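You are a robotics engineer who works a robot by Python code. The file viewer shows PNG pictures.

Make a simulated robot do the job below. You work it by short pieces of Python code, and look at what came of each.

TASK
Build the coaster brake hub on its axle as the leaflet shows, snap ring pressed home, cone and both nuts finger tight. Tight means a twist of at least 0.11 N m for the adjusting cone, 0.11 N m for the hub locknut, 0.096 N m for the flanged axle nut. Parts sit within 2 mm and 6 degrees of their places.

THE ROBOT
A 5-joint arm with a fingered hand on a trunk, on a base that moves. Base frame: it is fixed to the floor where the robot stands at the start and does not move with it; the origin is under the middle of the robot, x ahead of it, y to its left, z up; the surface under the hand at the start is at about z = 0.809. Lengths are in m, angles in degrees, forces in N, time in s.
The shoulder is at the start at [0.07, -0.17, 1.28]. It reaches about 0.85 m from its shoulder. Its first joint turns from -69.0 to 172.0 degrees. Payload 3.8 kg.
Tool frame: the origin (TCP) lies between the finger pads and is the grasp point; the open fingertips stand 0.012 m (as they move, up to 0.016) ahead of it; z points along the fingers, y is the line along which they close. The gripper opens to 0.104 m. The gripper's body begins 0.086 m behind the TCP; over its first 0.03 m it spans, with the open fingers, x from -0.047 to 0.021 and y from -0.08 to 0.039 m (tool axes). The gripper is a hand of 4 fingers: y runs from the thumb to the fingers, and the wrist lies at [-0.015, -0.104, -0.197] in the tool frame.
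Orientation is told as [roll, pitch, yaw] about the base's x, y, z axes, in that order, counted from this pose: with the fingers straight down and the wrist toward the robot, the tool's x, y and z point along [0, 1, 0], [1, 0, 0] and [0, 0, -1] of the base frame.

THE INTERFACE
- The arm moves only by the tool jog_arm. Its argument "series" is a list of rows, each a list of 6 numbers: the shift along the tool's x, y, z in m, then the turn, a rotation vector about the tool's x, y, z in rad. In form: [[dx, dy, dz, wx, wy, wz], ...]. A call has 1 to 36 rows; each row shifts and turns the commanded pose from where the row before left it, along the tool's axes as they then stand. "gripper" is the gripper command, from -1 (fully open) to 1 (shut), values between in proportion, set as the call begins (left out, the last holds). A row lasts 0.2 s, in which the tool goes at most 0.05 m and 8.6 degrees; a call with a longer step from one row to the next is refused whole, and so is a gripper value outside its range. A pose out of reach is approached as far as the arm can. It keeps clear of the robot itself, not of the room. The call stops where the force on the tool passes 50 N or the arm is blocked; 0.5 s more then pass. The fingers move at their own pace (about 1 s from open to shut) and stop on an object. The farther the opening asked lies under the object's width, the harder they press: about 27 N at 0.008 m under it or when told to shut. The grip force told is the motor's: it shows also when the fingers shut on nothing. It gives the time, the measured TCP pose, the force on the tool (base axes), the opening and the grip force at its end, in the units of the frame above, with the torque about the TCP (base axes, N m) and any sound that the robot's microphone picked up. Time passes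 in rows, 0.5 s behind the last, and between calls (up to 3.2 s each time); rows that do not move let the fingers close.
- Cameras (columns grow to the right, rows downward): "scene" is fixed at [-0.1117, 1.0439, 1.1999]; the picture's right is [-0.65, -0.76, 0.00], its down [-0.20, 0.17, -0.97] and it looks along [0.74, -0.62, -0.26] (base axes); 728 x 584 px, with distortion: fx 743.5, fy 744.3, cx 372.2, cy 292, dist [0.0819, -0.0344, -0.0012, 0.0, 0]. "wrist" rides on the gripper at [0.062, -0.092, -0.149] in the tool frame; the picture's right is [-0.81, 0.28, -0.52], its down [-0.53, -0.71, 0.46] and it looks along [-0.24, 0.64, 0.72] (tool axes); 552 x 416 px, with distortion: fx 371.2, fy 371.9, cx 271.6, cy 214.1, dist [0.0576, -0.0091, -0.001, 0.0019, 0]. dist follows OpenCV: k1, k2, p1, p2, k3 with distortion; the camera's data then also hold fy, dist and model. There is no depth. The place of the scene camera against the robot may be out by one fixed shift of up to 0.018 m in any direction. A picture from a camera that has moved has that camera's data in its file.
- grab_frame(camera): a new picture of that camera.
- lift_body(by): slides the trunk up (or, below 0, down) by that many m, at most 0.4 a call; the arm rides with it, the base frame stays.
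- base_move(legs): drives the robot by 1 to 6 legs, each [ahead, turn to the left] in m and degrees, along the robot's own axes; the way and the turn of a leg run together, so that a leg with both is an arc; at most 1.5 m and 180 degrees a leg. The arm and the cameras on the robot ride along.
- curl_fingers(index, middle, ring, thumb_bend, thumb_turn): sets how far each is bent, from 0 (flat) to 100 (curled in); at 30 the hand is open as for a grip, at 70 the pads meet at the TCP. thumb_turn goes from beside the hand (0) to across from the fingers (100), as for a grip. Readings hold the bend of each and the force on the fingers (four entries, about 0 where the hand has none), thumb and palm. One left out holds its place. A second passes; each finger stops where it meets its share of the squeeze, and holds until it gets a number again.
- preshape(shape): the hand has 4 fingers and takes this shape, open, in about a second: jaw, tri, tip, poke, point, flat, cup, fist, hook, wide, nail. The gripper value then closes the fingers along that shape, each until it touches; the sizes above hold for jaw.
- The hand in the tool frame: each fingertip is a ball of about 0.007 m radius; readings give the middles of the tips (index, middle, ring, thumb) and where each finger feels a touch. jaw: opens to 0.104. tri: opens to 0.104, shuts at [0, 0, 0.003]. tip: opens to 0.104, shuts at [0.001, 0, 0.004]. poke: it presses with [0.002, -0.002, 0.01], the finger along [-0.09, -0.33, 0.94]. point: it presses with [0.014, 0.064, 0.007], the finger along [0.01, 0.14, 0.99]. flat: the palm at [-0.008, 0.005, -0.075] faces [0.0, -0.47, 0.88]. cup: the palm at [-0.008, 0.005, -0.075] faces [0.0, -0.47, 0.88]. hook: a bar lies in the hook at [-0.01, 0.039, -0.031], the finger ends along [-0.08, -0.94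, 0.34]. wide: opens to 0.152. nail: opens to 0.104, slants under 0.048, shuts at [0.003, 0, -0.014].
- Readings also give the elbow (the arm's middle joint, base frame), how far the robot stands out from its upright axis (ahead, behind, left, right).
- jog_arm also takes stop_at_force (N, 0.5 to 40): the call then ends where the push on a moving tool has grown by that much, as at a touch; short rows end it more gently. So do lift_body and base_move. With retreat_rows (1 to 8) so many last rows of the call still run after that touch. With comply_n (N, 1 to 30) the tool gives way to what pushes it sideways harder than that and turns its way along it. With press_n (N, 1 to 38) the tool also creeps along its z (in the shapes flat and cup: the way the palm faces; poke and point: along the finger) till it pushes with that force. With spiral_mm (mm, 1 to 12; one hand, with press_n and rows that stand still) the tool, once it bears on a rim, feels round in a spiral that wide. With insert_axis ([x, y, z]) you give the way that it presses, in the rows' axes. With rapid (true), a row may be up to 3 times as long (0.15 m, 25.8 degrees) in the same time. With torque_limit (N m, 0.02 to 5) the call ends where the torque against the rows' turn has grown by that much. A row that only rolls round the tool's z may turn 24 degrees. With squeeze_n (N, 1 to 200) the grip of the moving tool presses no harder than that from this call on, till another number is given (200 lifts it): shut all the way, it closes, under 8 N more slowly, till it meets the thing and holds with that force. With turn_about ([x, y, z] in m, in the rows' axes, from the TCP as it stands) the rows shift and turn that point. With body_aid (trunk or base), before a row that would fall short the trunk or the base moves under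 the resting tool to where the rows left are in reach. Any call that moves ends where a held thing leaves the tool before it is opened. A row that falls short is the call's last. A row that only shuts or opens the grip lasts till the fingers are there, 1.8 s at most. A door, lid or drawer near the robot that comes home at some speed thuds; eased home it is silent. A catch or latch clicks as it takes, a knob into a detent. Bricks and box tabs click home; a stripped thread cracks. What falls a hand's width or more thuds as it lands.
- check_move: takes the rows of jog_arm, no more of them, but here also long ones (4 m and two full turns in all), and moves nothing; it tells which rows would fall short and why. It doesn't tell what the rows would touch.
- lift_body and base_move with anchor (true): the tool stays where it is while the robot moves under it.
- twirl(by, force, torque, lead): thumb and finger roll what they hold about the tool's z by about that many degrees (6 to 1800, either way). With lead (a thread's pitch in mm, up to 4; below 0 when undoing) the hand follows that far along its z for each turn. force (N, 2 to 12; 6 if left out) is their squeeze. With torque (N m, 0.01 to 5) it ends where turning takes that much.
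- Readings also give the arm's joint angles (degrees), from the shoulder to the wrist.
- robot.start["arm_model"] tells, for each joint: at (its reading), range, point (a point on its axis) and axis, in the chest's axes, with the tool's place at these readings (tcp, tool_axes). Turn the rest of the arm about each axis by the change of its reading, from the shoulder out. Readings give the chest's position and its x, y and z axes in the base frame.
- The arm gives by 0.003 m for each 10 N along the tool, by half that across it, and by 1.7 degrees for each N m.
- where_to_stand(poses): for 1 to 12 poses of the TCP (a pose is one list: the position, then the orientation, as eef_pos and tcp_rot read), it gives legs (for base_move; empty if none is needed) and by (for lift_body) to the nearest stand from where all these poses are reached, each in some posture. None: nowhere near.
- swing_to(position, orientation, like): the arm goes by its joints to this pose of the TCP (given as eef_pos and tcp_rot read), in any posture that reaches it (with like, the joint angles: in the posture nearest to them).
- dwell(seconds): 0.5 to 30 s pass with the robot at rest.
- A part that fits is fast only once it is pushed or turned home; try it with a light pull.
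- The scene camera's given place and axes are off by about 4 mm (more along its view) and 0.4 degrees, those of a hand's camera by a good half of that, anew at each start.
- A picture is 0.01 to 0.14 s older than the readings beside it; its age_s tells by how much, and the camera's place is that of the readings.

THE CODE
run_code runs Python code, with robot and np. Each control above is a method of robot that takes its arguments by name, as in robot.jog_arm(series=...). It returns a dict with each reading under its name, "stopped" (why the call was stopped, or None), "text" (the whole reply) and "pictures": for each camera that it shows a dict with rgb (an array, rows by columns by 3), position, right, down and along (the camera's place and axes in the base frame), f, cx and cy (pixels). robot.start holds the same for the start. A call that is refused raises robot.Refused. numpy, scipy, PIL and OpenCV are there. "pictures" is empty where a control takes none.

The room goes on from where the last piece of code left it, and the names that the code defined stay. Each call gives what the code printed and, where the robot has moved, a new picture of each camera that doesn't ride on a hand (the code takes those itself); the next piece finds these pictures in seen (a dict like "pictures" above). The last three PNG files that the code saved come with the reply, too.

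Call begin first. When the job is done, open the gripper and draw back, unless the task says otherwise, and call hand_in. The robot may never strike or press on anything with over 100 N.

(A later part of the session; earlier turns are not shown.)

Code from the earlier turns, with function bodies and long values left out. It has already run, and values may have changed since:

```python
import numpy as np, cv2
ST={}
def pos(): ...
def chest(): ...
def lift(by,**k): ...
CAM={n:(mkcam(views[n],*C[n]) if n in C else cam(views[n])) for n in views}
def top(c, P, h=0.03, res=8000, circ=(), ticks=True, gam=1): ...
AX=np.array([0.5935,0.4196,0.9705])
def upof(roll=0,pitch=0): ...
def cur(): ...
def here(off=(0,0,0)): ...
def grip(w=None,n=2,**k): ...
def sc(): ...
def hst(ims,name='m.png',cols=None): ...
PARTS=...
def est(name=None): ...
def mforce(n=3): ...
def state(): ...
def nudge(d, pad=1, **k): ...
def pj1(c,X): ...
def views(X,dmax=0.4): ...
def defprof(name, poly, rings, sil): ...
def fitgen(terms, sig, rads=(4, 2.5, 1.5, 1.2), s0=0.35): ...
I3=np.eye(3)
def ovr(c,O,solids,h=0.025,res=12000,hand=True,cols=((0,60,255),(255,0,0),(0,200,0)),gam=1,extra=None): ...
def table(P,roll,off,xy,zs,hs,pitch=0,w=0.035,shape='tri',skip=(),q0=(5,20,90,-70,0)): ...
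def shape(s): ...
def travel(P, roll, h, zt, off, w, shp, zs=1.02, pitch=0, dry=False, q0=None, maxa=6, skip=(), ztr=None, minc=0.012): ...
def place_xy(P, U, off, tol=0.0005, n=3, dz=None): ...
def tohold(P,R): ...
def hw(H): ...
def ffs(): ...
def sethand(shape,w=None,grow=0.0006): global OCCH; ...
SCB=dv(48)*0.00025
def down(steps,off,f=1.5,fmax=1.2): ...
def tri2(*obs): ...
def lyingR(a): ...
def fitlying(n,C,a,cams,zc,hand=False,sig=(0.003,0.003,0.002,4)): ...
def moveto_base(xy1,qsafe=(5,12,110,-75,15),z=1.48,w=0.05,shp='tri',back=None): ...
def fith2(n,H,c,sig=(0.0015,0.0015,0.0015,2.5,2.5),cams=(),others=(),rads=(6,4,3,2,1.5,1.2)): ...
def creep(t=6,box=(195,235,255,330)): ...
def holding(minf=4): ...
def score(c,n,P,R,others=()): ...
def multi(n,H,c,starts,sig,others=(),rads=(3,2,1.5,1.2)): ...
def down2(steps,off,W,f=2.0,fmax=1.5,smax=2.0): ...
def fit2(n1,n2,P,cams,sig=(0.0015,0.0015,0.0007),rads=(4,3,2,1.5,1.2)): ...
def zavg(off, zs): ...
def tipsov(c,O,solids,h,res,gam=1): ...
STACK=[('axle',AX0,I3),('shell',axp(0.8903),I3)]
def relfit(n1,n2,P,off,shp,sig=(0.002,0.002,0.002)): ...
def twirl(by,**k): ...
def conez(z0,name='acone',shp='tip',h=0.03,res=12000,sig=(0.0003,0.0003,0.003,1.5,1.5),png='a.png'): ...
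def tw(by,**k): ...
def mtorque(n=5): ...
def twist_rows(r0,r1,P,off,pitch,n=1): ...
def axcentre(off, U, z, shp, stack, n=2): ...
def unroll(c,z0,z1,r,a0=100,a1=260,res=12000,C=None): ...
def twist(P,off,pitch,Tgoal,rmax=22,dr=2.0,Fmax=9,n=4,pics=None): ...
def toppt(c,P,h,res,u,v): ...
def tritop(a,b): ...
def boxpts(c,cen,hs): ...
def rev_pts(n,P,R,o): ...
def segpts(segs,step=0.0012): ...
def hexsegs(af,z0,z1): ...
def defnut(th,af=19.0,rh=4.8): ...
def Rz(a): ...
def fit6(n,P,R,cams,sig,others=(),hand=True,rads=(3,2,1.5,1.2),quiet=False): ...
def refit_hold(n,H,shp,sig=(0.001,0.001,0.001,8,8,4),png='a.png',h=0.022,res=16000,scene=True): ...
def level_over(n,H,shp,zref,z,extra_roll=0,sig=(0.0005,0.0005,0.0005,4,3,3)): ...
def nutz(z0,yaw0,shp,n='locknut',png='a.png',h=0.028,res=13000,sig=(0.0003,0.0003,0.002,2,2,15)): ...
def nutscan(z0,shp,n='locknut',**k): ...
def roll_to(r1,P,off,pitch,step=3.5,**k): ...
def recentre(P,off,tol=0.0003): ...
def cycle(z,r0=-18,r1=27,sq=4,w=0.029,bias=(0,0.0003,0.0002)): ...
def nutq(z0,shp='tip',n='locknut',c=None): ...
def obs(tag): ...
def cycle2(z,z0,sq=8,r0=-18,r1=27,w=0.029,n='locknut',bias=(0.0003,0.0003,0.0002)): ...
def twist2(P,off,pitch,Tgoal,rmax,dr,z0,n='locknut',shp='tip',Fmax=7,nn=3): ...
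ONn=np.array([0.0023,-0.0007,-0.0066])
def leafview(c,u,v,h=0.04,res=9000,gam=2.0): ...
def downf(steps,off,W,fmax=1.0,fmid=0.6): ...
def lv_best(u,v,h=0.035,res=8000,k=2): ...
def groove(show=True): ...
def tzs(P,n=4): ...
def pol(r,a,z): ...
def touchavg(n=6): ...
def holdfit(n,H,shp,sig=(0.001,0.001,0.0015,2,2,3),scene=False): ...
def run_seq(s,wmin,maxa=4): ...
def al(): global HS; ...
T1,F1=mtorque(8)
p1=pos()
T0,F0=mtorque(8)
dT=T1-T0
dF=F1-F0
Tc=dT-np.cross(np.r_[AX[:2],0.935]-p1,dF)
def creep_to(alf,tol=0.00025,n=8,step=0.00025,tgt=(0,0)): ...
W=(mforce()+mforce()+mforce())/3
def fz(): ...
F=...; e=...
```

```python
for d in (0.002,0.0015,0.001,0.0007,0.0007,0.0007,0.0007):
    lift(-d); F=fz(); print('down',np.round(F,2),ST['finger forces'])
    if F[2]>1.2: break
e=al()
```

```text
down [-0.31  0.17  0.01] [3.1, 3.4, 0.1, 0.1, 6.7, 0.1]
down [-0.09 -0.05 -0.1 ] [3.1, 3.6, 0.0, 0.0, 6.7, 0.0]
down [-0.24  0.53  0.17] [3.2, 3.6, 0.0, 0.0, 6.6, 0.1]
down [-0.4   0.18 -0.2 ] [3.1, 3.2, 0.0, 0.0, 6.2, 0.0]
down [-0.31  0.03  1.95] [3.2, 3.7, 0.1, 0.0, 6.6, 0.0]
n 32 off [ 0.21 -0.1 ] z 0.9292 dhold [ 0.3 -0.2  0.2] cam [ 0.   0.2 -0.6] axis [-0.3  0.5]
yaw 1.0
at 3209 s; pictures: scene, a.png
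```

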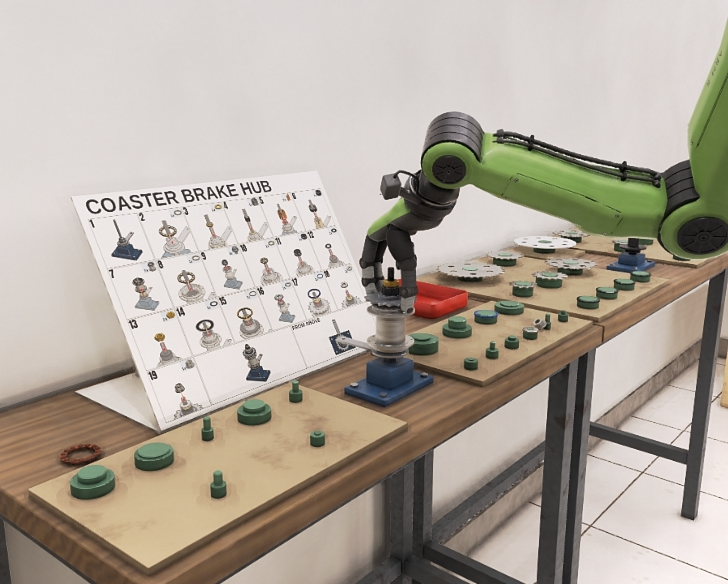

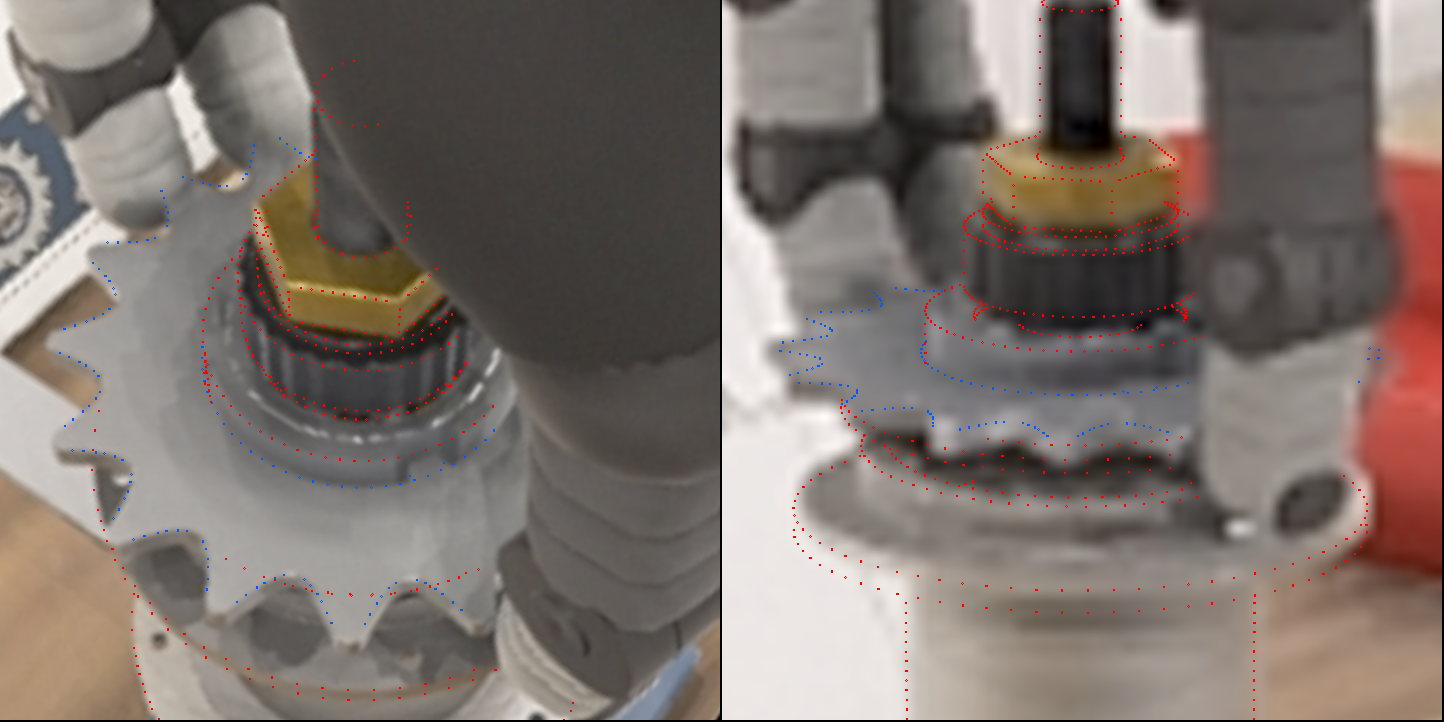

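```python
lift(0.0004)
grip(0.082,4); print(ST['opening'],ST['finger forces'])
lift(0.02); print(ST['finger forces']); lift(0.04)
c=est(); s_=sc(); sethand('tri')
P2,R2=fit6('sprocket',np.r_[AX[:2],0.9292],Rz(1),[c],[0.001,0.001,0.0015,2,2,3],STACK)
CAM['spr_done']=c
hst([ovr(c,P2,[('sprocket',P2,R2)]+STACK,0.04,9000),ovr(s_,P2,[],0.04,9000),top(c,np.r_[AX[:2],0.9303],0.04,9000)],'a.png')
```

```text
0.0825 [0.0, 0.2, 0.1, 0.1, 0.1, 0.1]
[0.0, 0.1, 0.0, 0.0, 0.1, 0.0]
sprocket [0.5932 0.4197 0.9304] d [-0.3  0.1  1.2] rot [-0.1  0.2 -0.1] sd [0.18 0.16 0.47] [0.3 0.4 0.1]
at 3213 s; pictures: scene, a.png
```

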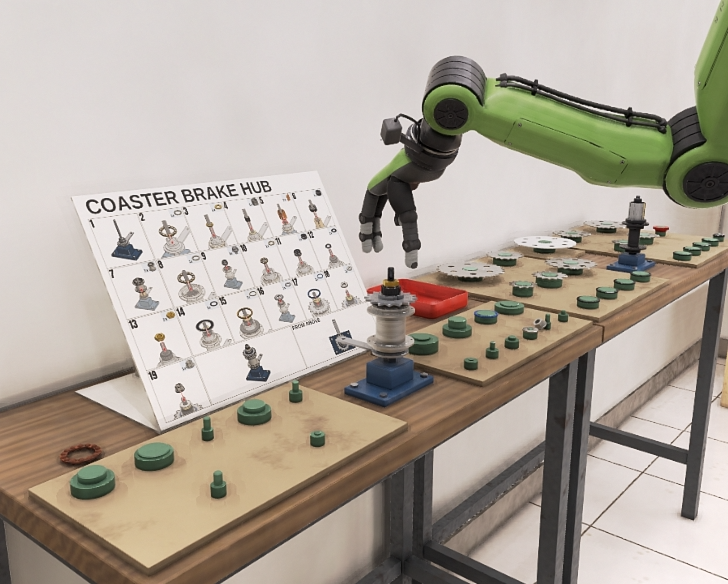

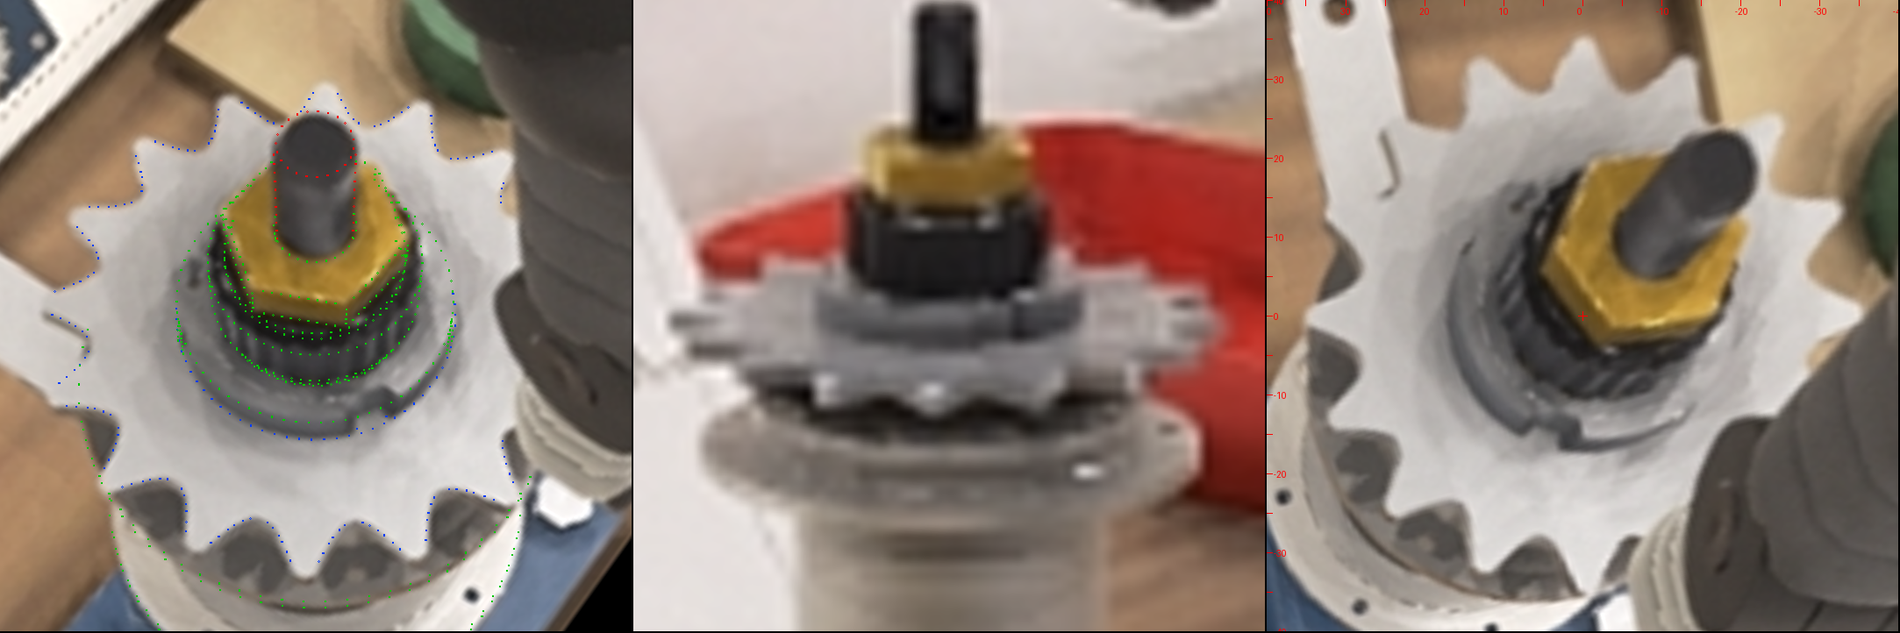

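```python
STACK.append(('sprocket',np.r_[AX[:2],0.9292],Rz(0.9)))
PARTS['sprocket']=(0.6625,0.2956,0.023,0.831); PARTS['hub6']=(AX[0],AX[1],0.0355,0.9305)
Pn=np.r_[0.6965,0.1098,0.826]
vs=views(Pn,0.35); print([(round(float(a),3),b,c_) for a,b,c_ in vs[:10]])
ims=[ovr(CAM[n],Pn,[],0.03,9000) for _,n,_ in vs[:5]]+[ovr(sc(),Pn,[],0.03,9000)]
hst(ims,'a.png',cols=3)
```

```text
[(0.188, 'cap1', [60.0, 343.0]), (0.2, 'bw1', [60.0, 194.0]), (0.268, 'r6', [86.0, 155.0]), (0.295, 'r4', [227.0, 244.0]), (0.299, 's6', [158.0, 139.0]), (0.305, 'n3', [369.0, 99.0]), (0.305, 'r3', [223.0, 347.0]), (0.314, 'n2', [349.0, 116.0]), (0.315, 's7', [78.0, 39.0]), (0.328, 'c1', [281.0, 263.0])]
at 3213 s; pictures: a.png
```

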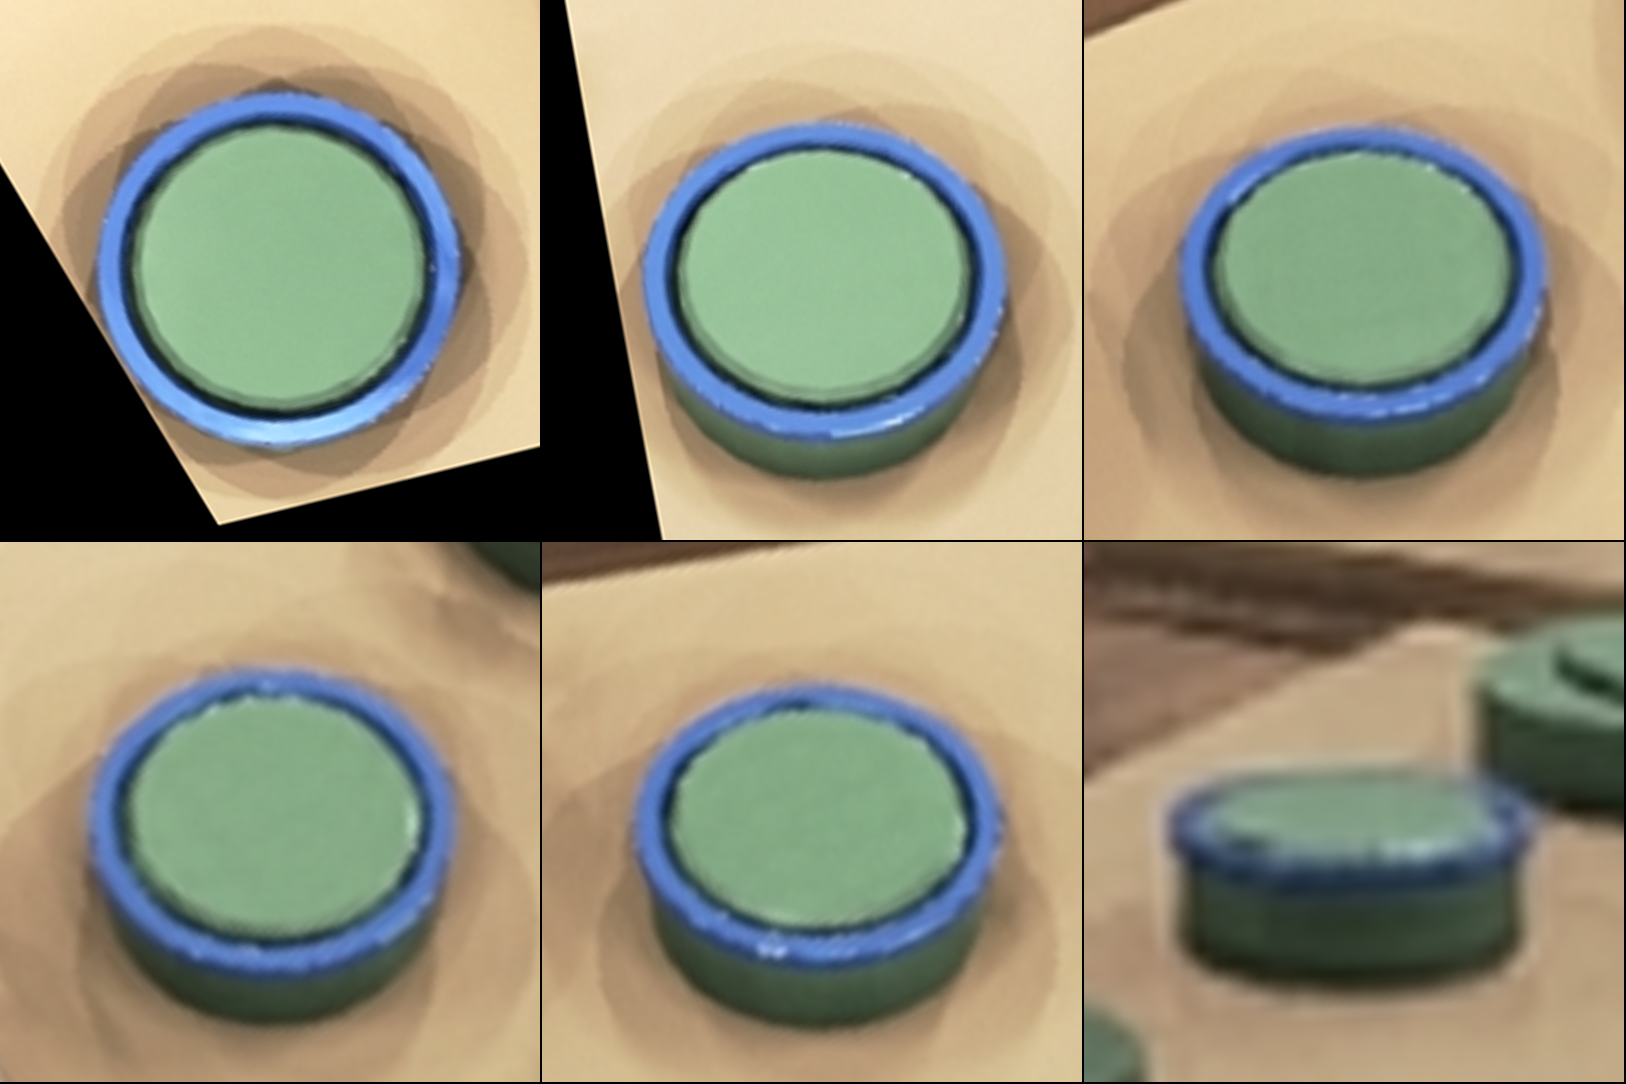

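```python
defprof('snap',[(17.4,-1.2),(20.1,-1.2),(20.1,1.2),(17.4,1.2)],[(20.0,0.9),(17.45,1.1),(20.0,-0.9)],[])
defprof('snappeg',[(0,-14),(19.2,-14),(19.2,0),(16.2,0),(16.2,2.2),(0,2.2)],[(19.2,-14)],[])
cams=[CAM[n] for n in ('cap1','bw1','r6','r4','s6','n3')]
for c in cams: fit6('snap',Pn-[0,0,0.001],I3,[c],[0.002,0.002,0.0003,0.2,0.2,0.01],hand=False)
P_n,R_n=fit6('snap',Pn-[0,0,0.001],I3,cams,[0.002,0.002,0.002,0.2,0.2,0.01],hand=False)
hst([ovr(c,P_n,[('snap',P_n,R_n)],0.025,11000) for c in cams[:3]],'a.png')
xy=state()[1]
table(P_n,0,ONn,xy,[1.22,1.26,1.30],[0,6,12,16],pitch=-0.7,w=0.044,shape='nail',skip=('snap',))
table(np.r_[AX[:2],0.931],4,ONn,xy,[1.36,1.40],[6,12],pitch=-0.7,w=0.033,shape='nail',skip=('hub2','hub5','hub6'))
```

```text
snap [0.6967 0.1087 0.8255] d [ 0.2 -1.1  0.5] rot [-0.  -0.1  0. ] sd [0.05 0.04 0.19] [0.2 0.2 0. ]
snap [0.6961 0.1086 0.8254] d [-0.4 -1.2  0.4] rot [-0.  -0.1  0. ] sd [0.12 0.04 0.21] [0.2 0.2 0. ]
snap [0.6965 0.1087 0.8255] d [-0.  -1.1  0.5] rot [-0.1 -0.3  0. ] sd [0.2  0.1  0.27] [0.2 0.2 0. ]
snap [0.696  0.1099 0.8253] d [-0.5  0.1  0.3] rot [-0.1 -0.1  0. ] sd [0.15 0.15 0.28] [0.2 0.2 0. ]
snap [0.6957 0.1093 0.8253] d [-0.8 -0.5  0.3] rot [-0.  -0.2  0. ] sd [0.26 0.07 0.28] [0.2 0.2 0. ]
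snap [0.6963 0.1097 0.825 ] d [-0.2 -0.1 -0. ] rot [-0.   0.1 -0. ] sd [0.29 0.56 0.28] [0.2 0.2 0. ]
snap [0.6968 0.1087 0.8245] d [ 0.3 -1.1 -0.5] rot [ 0.  -0.1  0. ] sd [0.04 0.03 0.06] [0.1 0.1 0. ]
z 1.22 h 0 psi -23 [41.0, 14.0, 60.0, -65.0, 17.0] m 37 (0.067, 'wrist-table') [(20.6, 'ring2', 'cap'), (21.6, 'ring1', 'cap')]
z 1.22 h 6 psi -29 [36.0, 20.0, 65.0, -69.0, 28.0] m 43 (0.067, 'wrist-table') [(19.8, 'ring2', 'cap'), (20.8, 'ring1', 'cap')]
z 1.22 h 12 psi -37 [31.0, 27.0, 69.0, -73.0, 40.0] m 42 (0.067, 'wrist-table') [(19.4, 'ring2', 'cap'), (20.4, 'ring1', 'cap')]
z 1.22 h 16 psi -43 [28.0, 32.0, 71.0, -77.0, 49.0] m 38 (0.067, 'wrist-table') [(19.7, 'ring2', 'cap'), (20.6, 'index1', 'cap')]
z 1.26 h 0 psi -22 [40.0, 13.0, 52.0, -57.0, 17.0] m 36 (0.067, 'wrist-table') [(20.7, 'ring2', 'cap'), (21.7, 'ring1', 'cap')]
z 1.26 h 6 psi -27 [35.0, 20.0, 59.0, -61.0, 27.0] m 43 (0.067, 'wrist-table') [(19.9, 'ring2', 'cap'), (20.9, 'ring1', 'cap')]
z 1.26 h 12 psi -34 [30.0, 26.0, 63.0, -65.0, 39.0] m 49 (0.067, 'wrist-table') [(19.5, 'ring2', 'cap'), (20.5, 'ring1', 'cap')]
z 1.26 h 16 psi -40 [27.0, 30.0, 65.0, -69.0, 48.0] m 46 (0.067, 'wrist-table') [(19.5, 'ring2', 'cap'), (20.5, 'ring1', 'cap')]
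z 1.30 h 0 psi -21 [42.0, 13.0, 41.0, -47.0, 15.0] m 36 (0.067, 'wrist-table') [(20.9, 'ring2', 'cap'), (21.9, 'ring1', 'cap')]
z 1.30 h 6 psi -26 [36.0, 19.0, 50.0, -52.0, 25.0] m 42 (0.067, 'wrist-table') [(20.1, 'ring2', 'cap'), (21.1, 'ring1', 'cap')]
z 1.30 h 12 psi -32 [30.0, 25.0, 55.0, -56.0, 37.0] m 48 (0.067, 'wrist-table') [(19.6, 'ring2', 'cap'), (20.6, 'ring1', 'cap')]
z 1.30 h 16 psi -37 [27.0, 29.0, 58.0, -59.0, 45.0] m 52 (0.067, 'wrist-table') [(19.4, 'ring2', 'cap'), (20.4, 'ring1', 'cap')]
z 1.36 h 6 psi 15 [19.0, -9.0, 90.0, -72.0, -7.0] m 14 (0.055, 'wrist-axle') [(-3.7, 'middle0', 'hub4'), (-3.7, 'middle1', 'hub4')]
z 1.36 h 12 psi 11 [16.0, -3.0, 95.0, -74.0, 3.0] m 20 (0.055, 'wrist-axle') [(-3.7, 'middle0', 'hub4'), (-3.7, 'middle1', 'hub4')]
z 1.40 h 6 psi 14 [18.0, -8.0, 84.0, -65.0, -7.0] m 15 (0.055, 'wrist-axle') [(-3.7, 'middle0', 'hub4'), (-3.7, 'middle1', 'hub4')]
z 1.40 h 12 psi 10 [15.0, -2.0, 89.0, -66.0, 3.0] m 21 (0.055, 'wrist-axle') [(-3.7, 'middle0', 'hub4'), (-3.7, 'middle1', 'hub4')]
at 3213 s; pictures: a.png
```

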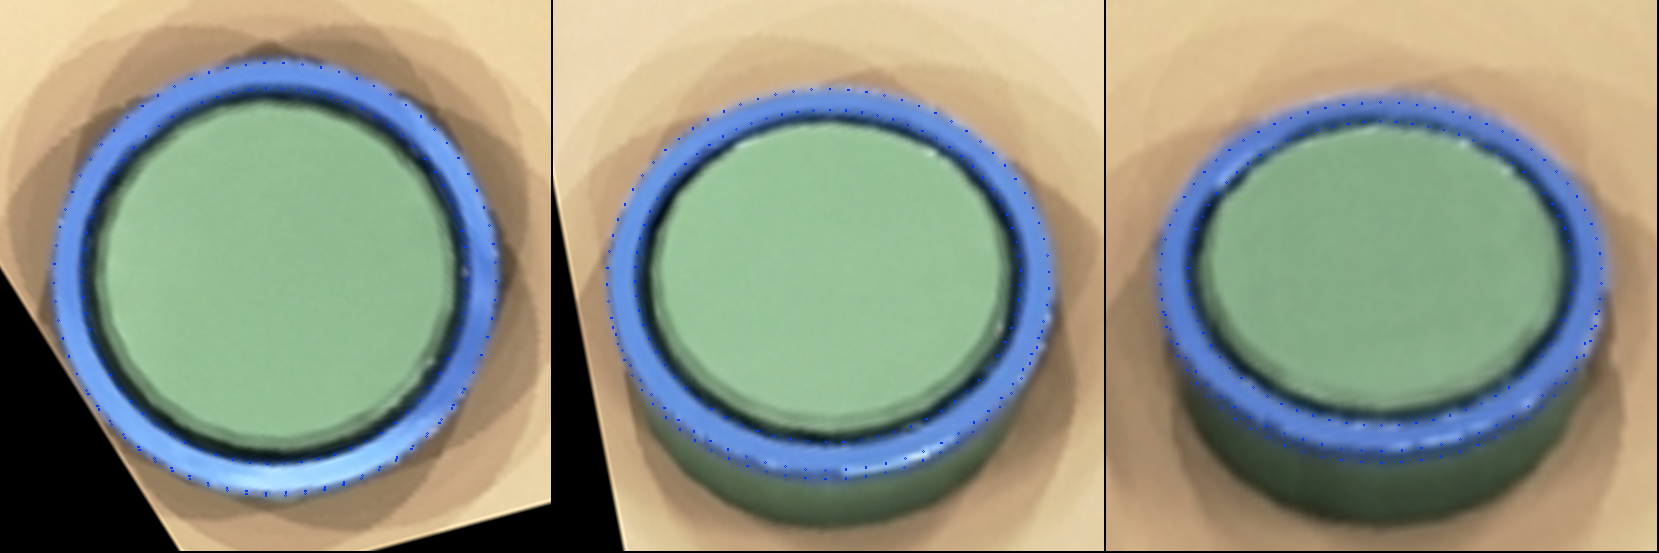

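```python
P_n=np.r_[0.6965,0.1088,0.825]
lift(0.012); shape('nail'); grip(0.030,3); print(ST['opening'],ST['fingertips'],here(ONn))
s=travel(np.r_[P_n[:2],0.86],0,12,1.295,ONn,0.03,'nail',zs=1.0,pitch=-0.7,skip=('snap',),q0=(30,26,63,-65,39))
print(ST['stopped'])
c=est(); s_=sc(); sethand('nail'); print(here(ONn))
P_n,R_n=fit6('snap',P_n,I3,[c],[0.002,0.002,0.0003,0.2,0.2,0.01])
hst([c['rgb'],tipsov(c,P_n,[('snap',P_n,R_n)],0.04,7000),tipsov(s_,P_n+[0,0,0.02],[('snap',P_n+SCB,R_n)],0.06,4500)],'a.png')
```

```text
0.0305 [[0.0017, 0.022, -0.0137], [-0.01, -0.004, -0.046], [-0.0245, -0.0066, -0.0555], [0.0024, -0.0231, -0.0151]] [0.5953 0.4214 1.0092]
travel (0.0498, (49.8, 'thumb0', 'axle'), (0.133, 'wrist-axle'), [0.596, 0.419, 1.012]) 0.993 psi -34.5 q [30.0, 26.0, 64.0, -65.0, 39.0] end (0.0508, (50.8, 'index1', 'cap'), (0.103, 'wrist-table'))
 t 3227.1 p [0.6961, 0.1066, 0.8534] rpy [0.0, -0.7, -34.4] F [0.3, 0.2, -0.7] T [-0.02, -0.02, 0.02] op 0.0304 g 0.0 q [30.1, 26.3, 63.5, -65.4, 39.0] base [0.0074, 0.4178, 11.8] cz 1.2961
None
[0.6967 0.1081 0.8602]
snap [0.6974 0.1089 0.8252] d [0.9 0.1 0.2] rot [-0.1 -0.   0. ] sd [0.1  0.14 0.26] [0.2 0.2 0. ]
at 3227 s; pictures: scene, a.png
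```

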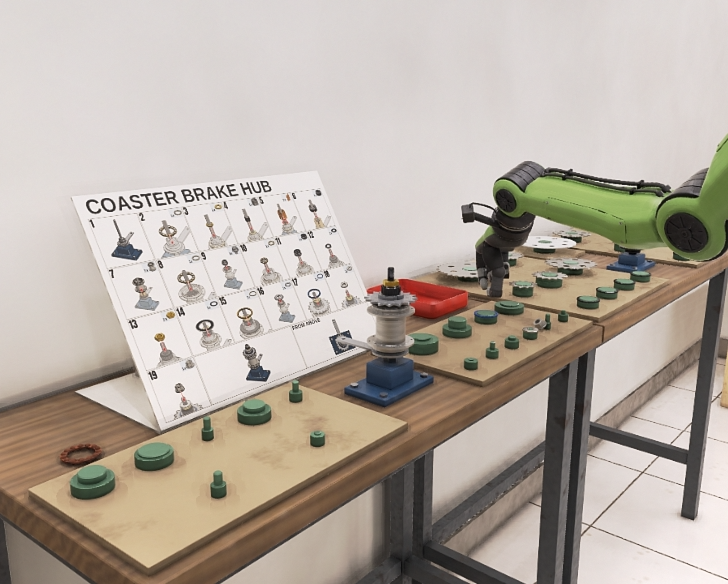

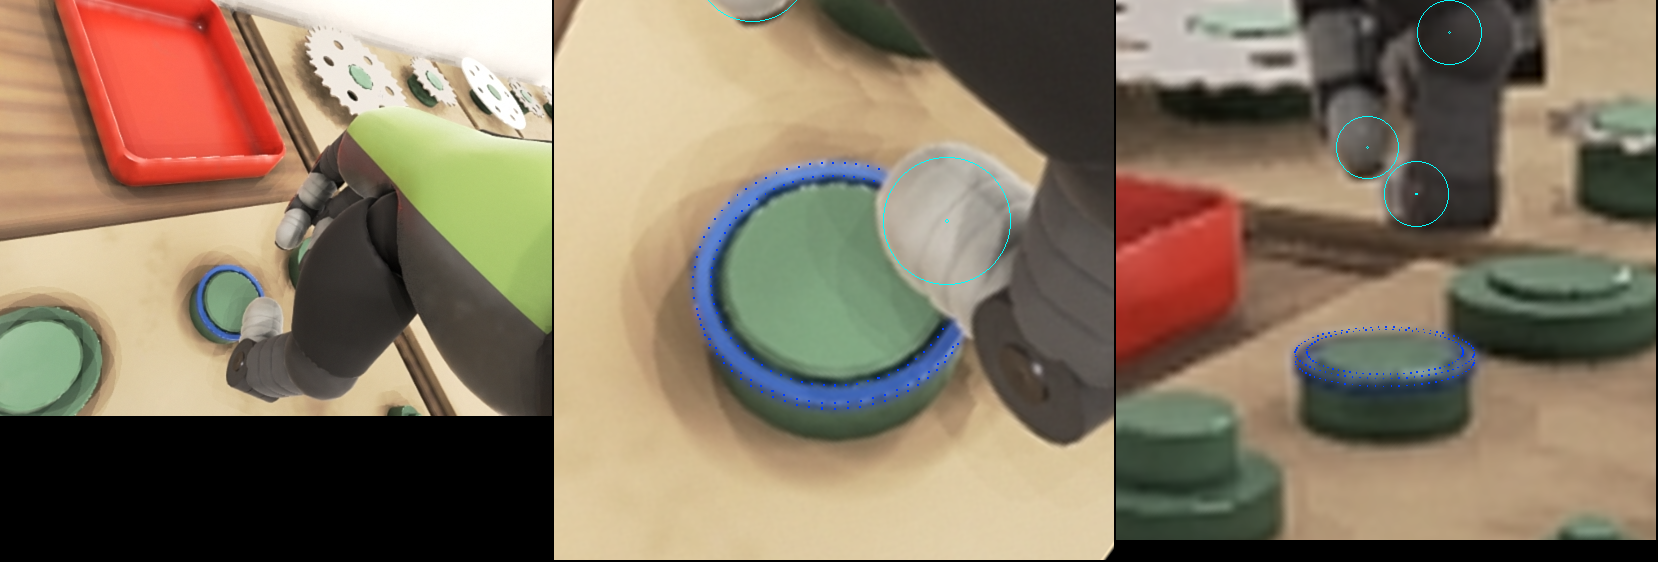

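```python
UN=upof(0,-0.7)
place_xy(np.r_[P_n[:2],0.86],UN,ONn)
W=(mforce()+mforce())/2
ok=downf([0.02,0.008],ONn,W)
c=est(); sethand('nail'); P_n,R_n=fit6('snap',P_n,I3,[c],[0.002,0.002,0.0005,0.2,0.2,0.01]); t,Rt=cur(); print('in tool',(P_n-t)@Rt)
z0=here(ONn)[2]; tot=0
for d in [0.002,0.001]+[0.0006]*8:
    lift(-d); tot+=d; F=mforce()-W; print(round(z0-tot,4),np.round(F,2),ST['finger forces'],ST.get('touch'))
    if F[2]>1.2: break
c=est(); s_=sc(); print(here(ONn),ST['fingertips'])
hst([tipsov(c,P_n,[('snap',P_n,R_n)],0.035,10000),tipsov(s_,P_n,[('snap',P_n+SCB,R_n)],0.035,10000)],'a.png')
```

```text
[0.6967 0.1094 0.8397] [ 0.31 -0.45  0.38] [0.1, 0.1, 0.1, 0.0, 0.0, 0.0] 
[0.6978 0.1103 0.8312] [ 0.08 -0.03 -0.14] [0.0, 0.0, 0.0, 0.1, 0.1, 0.0] 
snap [0.6969 0.1099 0.8253] d [-0.5  0.9  0.2] rot [-0.1  0.1  0. ] sd [0.17 0.23 0.37] [0.2 0.2 0. ]
in tool [ 0.0025 -0.0012 -0.0007]
0.8292 [-0.01 -0.03 -0.02] [0.0, 0.0, 0.0, 0.0, 0.0, 0.0] None
0.8282 [ 0.03 -0.29 -0.  ] [0.0, 0.1, 0.0, 0.0, 0.1, 0.0] None
0.8276 [ 0.06 -0.23 -0.  ] [0.0, 0.1, 0.1, 0.0, 0.0, 0.0] None
0.827 [ 0.13 -0.45 -0.06] [0.1, 0.0, 0.0, 0.0, 0.1, 0.0] None
0.8264 [-0.22 -0.7  -0.06] [0.1, 0.0, 0.0, 0.0, 0.0, 0.0] None
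0.8258 [0.13 0.23 0.22] [0.0, 0.0, 0.1, 0.0, 0.0, 0.0] None
0.8252 [ 0.35 -0.18  0.34] [0.1, 0.0, 0.1, 0.0, 0.0, 0.0] None
0.8246 [0.21 0.02 0.16] [0.1, 0.0, 0.1, 0.0, 0.2, 0.0] None
0.824 [ 0.32 -0.23  0.24] [0.0, 0.0, 0.1, 0.0, 0.0, 0.0] None
0.8234 [ 0.13 -0.04  0.03] [0.0, 0.0, 0.0, 0.0, 0.1, 0.1] None
[0.6965 0.1095 0.8238] [[0.0017, 0.022, -0.0137], [-0.01, -0.004, -0.046], [-0.0245, -0.0066, -0.0555], [0.0024, -0.0231, -0.0151]]
at 3246 s; pictures: scene, a.png
```

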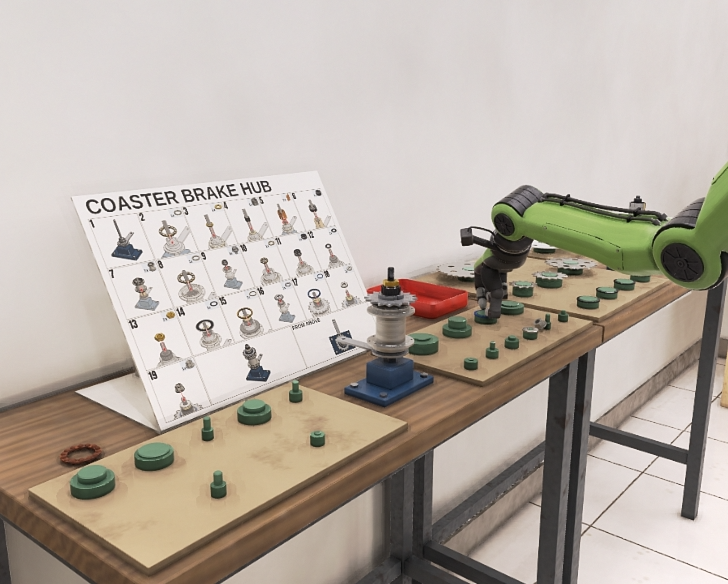

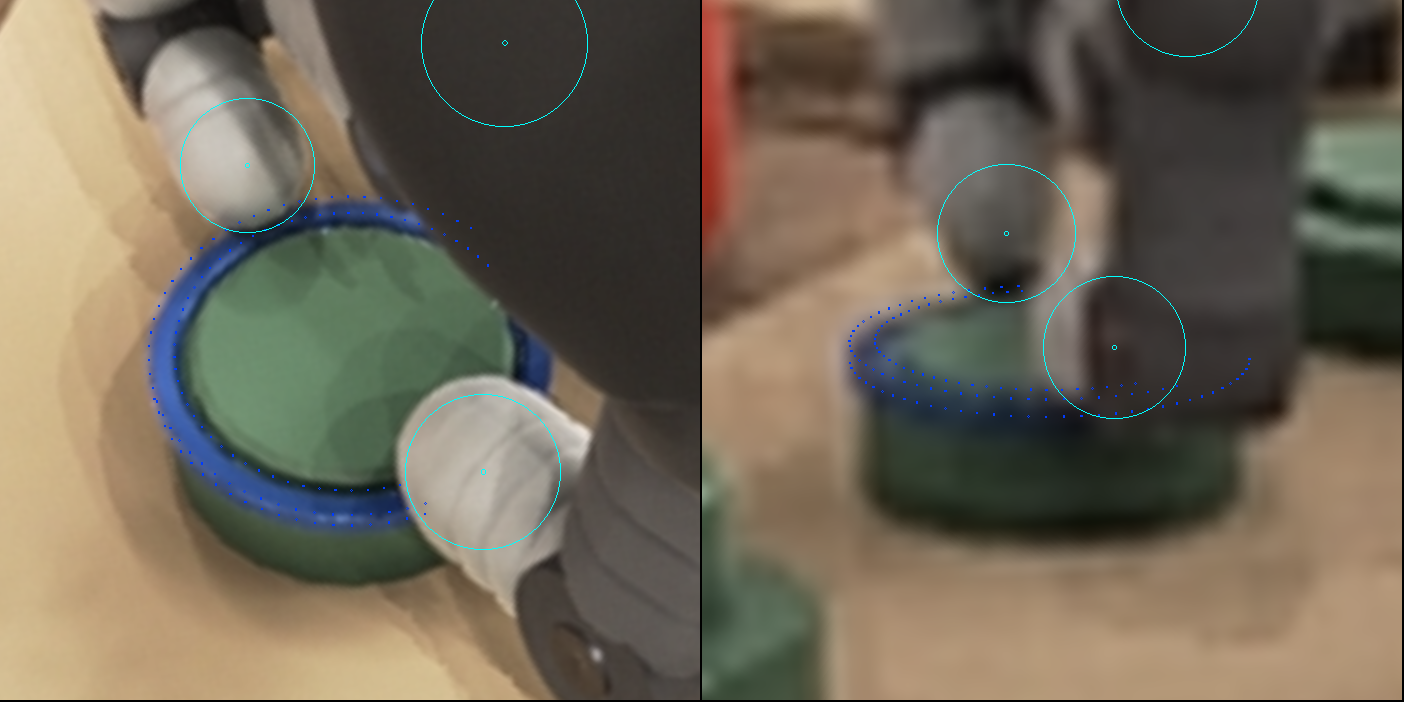

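```python
z0=here(ONn)[2]; tot=0
for d in [0.0005]*6:
    lift(-d); tot+=d; F=mforce()-W; print(round(z0-tot,4),np.round(F,2),ST['finger forces'],ST.get('touch'))
    if F[2]>1.2: break
c=est(); s_=sc(); print(here(ONn),ST['fingertips'])
touchavg(4)
sethand('nail'); P2,R2=fit6('snap',P_n-[0,0,0.0015],I3,[c],[0.001,0.001,0.0007,0.2,0.2,0.01]); t,Rt=cur(); print('in tool',(P2-t)@Rt)
hst([tipsov(c,P_n,[('snap',P2,R2)],0.035,10000),tipsov(s_,P_n,[('snap',P2+SCB,R2)],0.035,10000)],'a.png')
```

```text
0.8233 [0.02 0.33 0.08] [0.0, 0.0, 0.0, 0.0, 0.1, 0.1] None
0.8228 [0.07 0.01 0.32] [0.3, 0.1, 0.0, 0.0, 0.0, 0.0] None
0.8223 [ 0.25 -0.27  0.16] [0.2, 0.0, 0.0, 0.0, 0.1, 0.1] None
0.8218 [ 0.51 -0.5   2.9 ] [2.6, 0.0, 0.0, 0.0, 0.1, 0.1] [[0.0057, 0.0183, -0.0071], None, None, None]
[0.6979 0.11   0.8237] [[0.0017, 0.022, -0.0137], [-0.01, -0.004, -0.046], [-0.0245, -0.0066, -0.0555], [0.0024, -0.0231, -0.0151]]
touch [[5.8, 18.2, -6.9], [nan, nan, nan], [nan, nan, nan], [nan, nan, nan]] tips [[1.7, 22.0, -13.7], [-10.0, -4.0, -46.0], [2.4, -23.1, -15.1]] f [2.8 0.  0.1 0.  0.  0. ] op 0.0299
snap [0.6979 0.1092 0.8242] d [ 1.  -0.7  0.4] rot [-0.  0.  0.] sd [0.23 0.32 0.5 ] [0.2 0.2 0. ]
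in tool [ 0.0012  0.0003 -0.0069]
at 3253 s; pictures: scene, a.png
```

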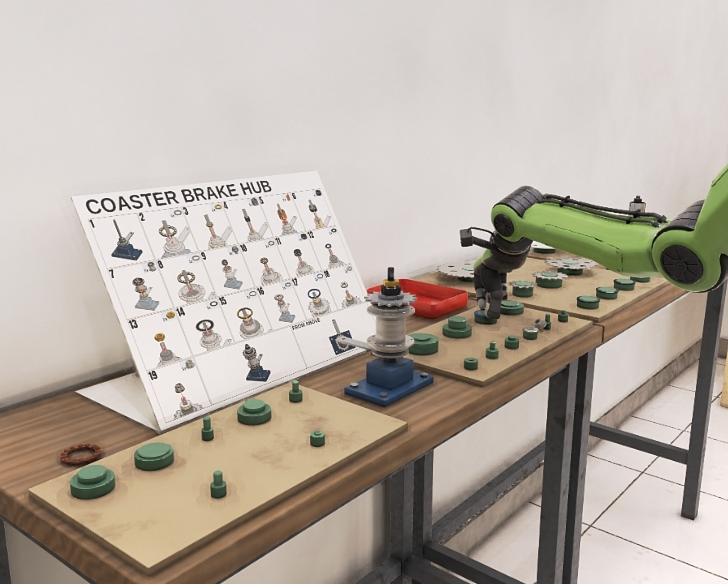

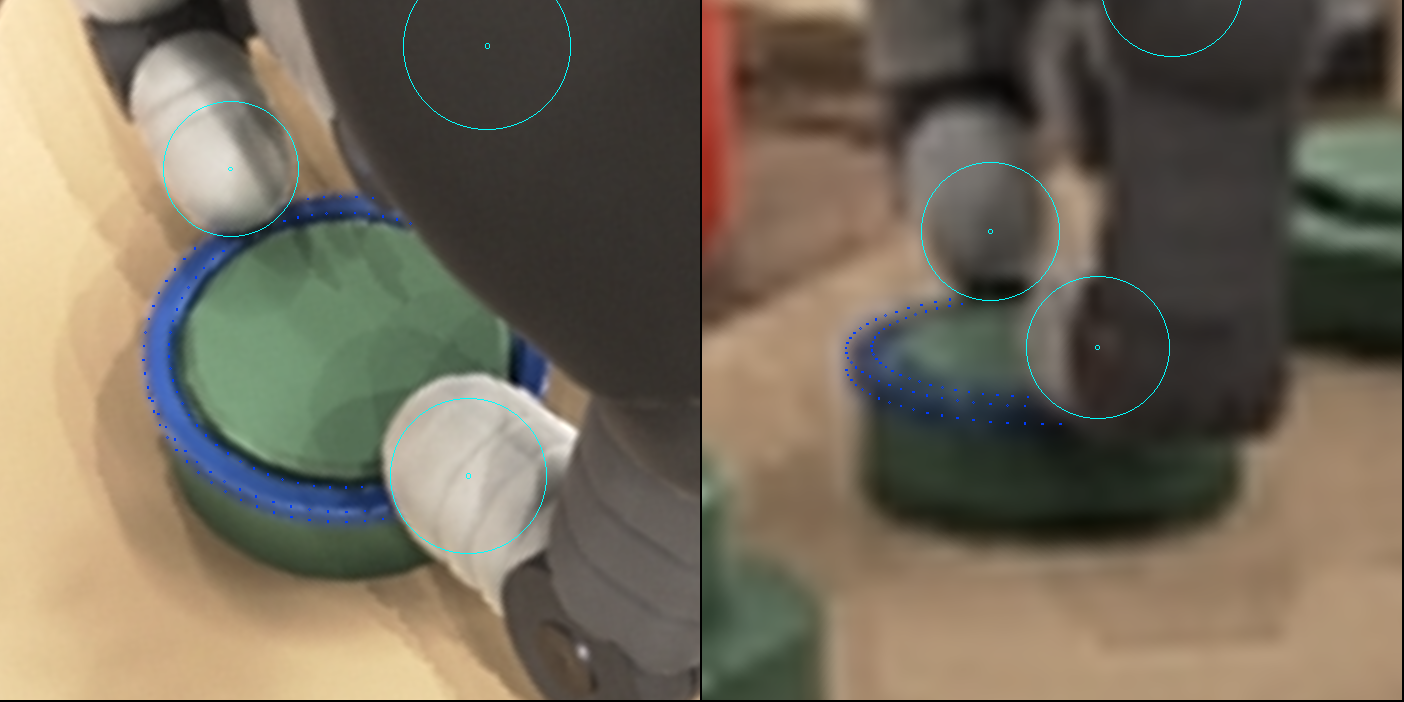

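```python
t,Rt=cur(); Pring=t+Rt@np.array([0.0007,0.0011,-0.0057]); print('ring mid',Pring)
zt_on=chest()[0][2]+0.0007; print(zt_on)
lift(0.004)
grip(0.044,3); print(ST['opening'],ST['fingertips'])
nudge(Rt@np.array([-0.0016,0.0016,0])*[1,1,0])
c=est(); sethand('nail'); P2,R2=fit6('snap',Pring,I3,[c],[0.002,0.002,0.0001,0.2,0.2,0.01]); t,Rt=cur(); print('in tool',(P2-t)@Rt, (Pring-t)@Rt)
hst([tipsov(c,P2,[('snap',P2,R2)],0.035,10000),tipsov(sc(),P2,[('snap',P2+SCB,R2)],0.035,10000)],'a.png')
```

```text
ring mid [0.6983 0.1083 0.823 ]
1.2586
0.0436 [[0.0007, 0.0294, -0.0136], [-0.01, -0.004, -0.046], [-0.0245, -0.0066, -0.0555], [0.0005, -0.0298, -0.0153]]
snap [0.6988 0.108  0.823 ] d [ 0.4 -0.2 -0. ] rot [ 0.   0.1 -0. ] sd [0.08 0.09 0.1 ] [0.2 0.2 0. ]
in tool [ 0.0027  0.0006 -0.0041] [ 0.0026  0.0001 -0.0041]
at 3255 s; pictures: scene, a.png
```

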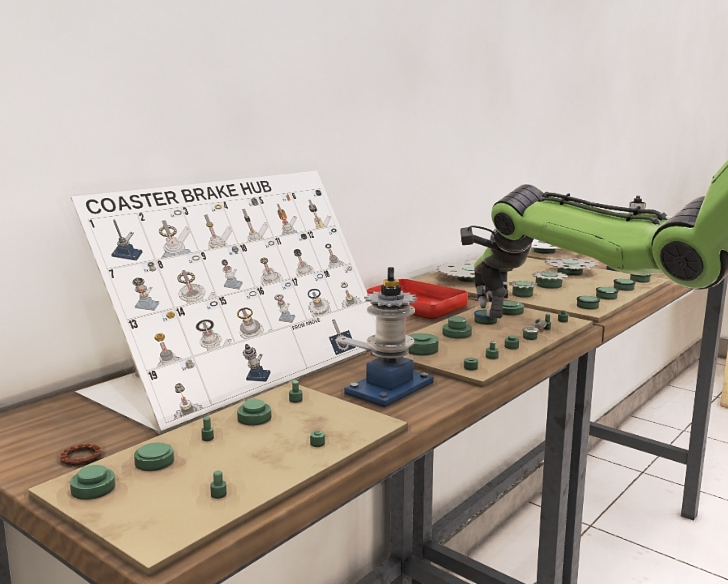

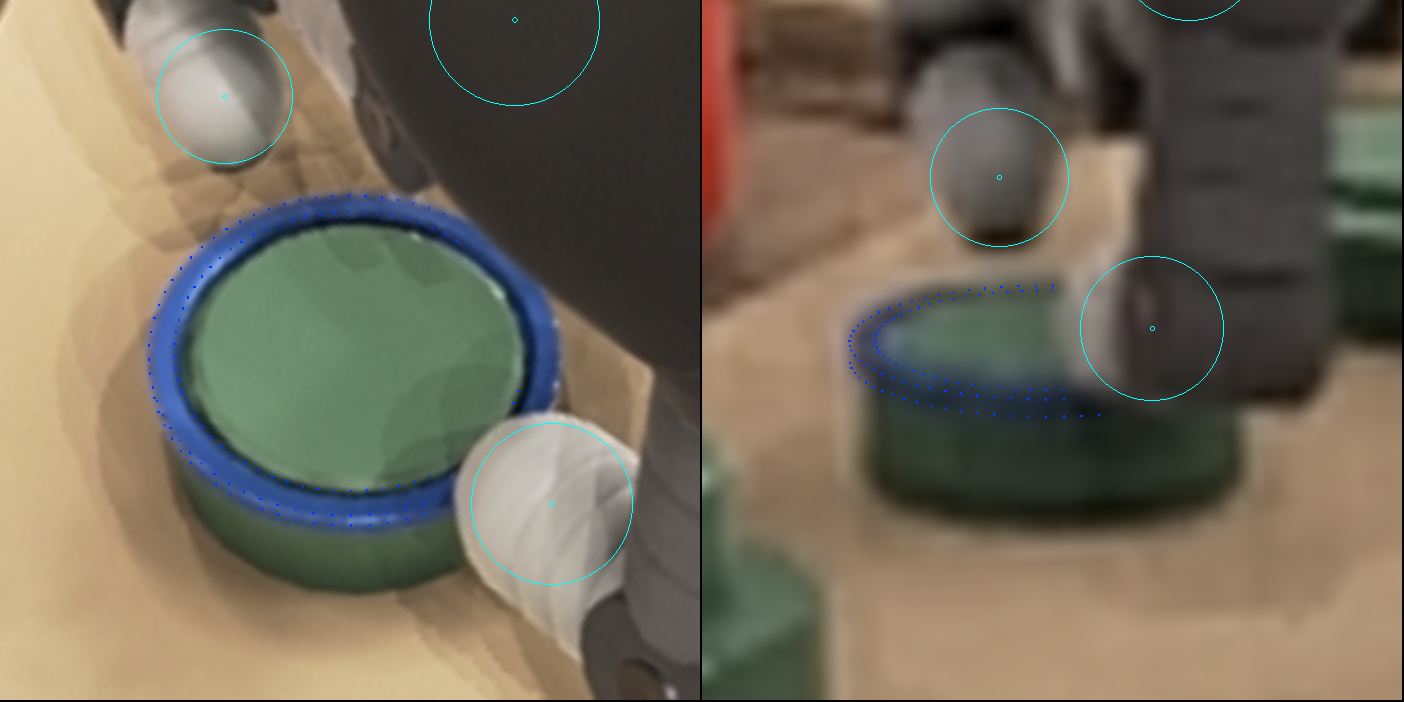

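```python
W=(mforce()+mforce())/2
ok=downf([0.0025,0.002],ONn,W)
c=est(); t,Rt=cur(); print((Pring-t)@Rt)
grip(0.038,2); print(ST['finger forces'])
grip(None,6,squeeze_n=5); print(ST['opening'],ST['finger forces'],mforce()-W)
touchavg(4)
c=est(); sethand('nail'); P2,R2=fit6('snap',Pring,I3,[c],[0.002,0.002,0.0005,1,1,0.01]); HN=tohold(P2,R2); print(HN[0])
hst([tipsov(c,P2,[('snap',P2,R2)],0.035,10000),tipsov(sc(),P2,[('snap',P2+SCB,R2)],0.035,10000)],'a.png')
```

```text
[0.6974 0.1078 0.8225] [-0.08 -0.52  0.04] [0.0, 0.0, 0.0, 0.1, 0.0, 0.1] 
[0.6974 0.1064 0.8213] [ 0.03 -0.    0.22] [0.0, 0.1, 0.0, 0.0, 0.1, 0.0] 
[ 0.0043 -0.0008 -0.0087]
[0.1, 0.1, 0.0, 0.0, 0.0, 0.0]
0.0338 [5.3, 0.1, 0.0, 0.0, 4.6, 0.1] [0.265 0.005 1.105]
touch [[0.9, 19.8, -8.0], [nan, nan, nan], [nan, nan, nan], [1.3, -20.0, -6.9]] tips [[2.1, 23.8, -13.7], [-8.2, -2.5, -56.6], [0.7, -25.8, -14.6]] f [5.3 0.  0.  0.  4.6 0. ] op 0.0338
snap [0.6987 0.1078 0.8229] d [ 0.3 -0.5 -0.1] rot [-0.5  1.  -0. ] sd [0.21 0.3  0.46] [0.4 0.5 0. ]
[ 0.0034  0.0002 -0.008 ]
at 3265 s; pictures: scene, a.png
```

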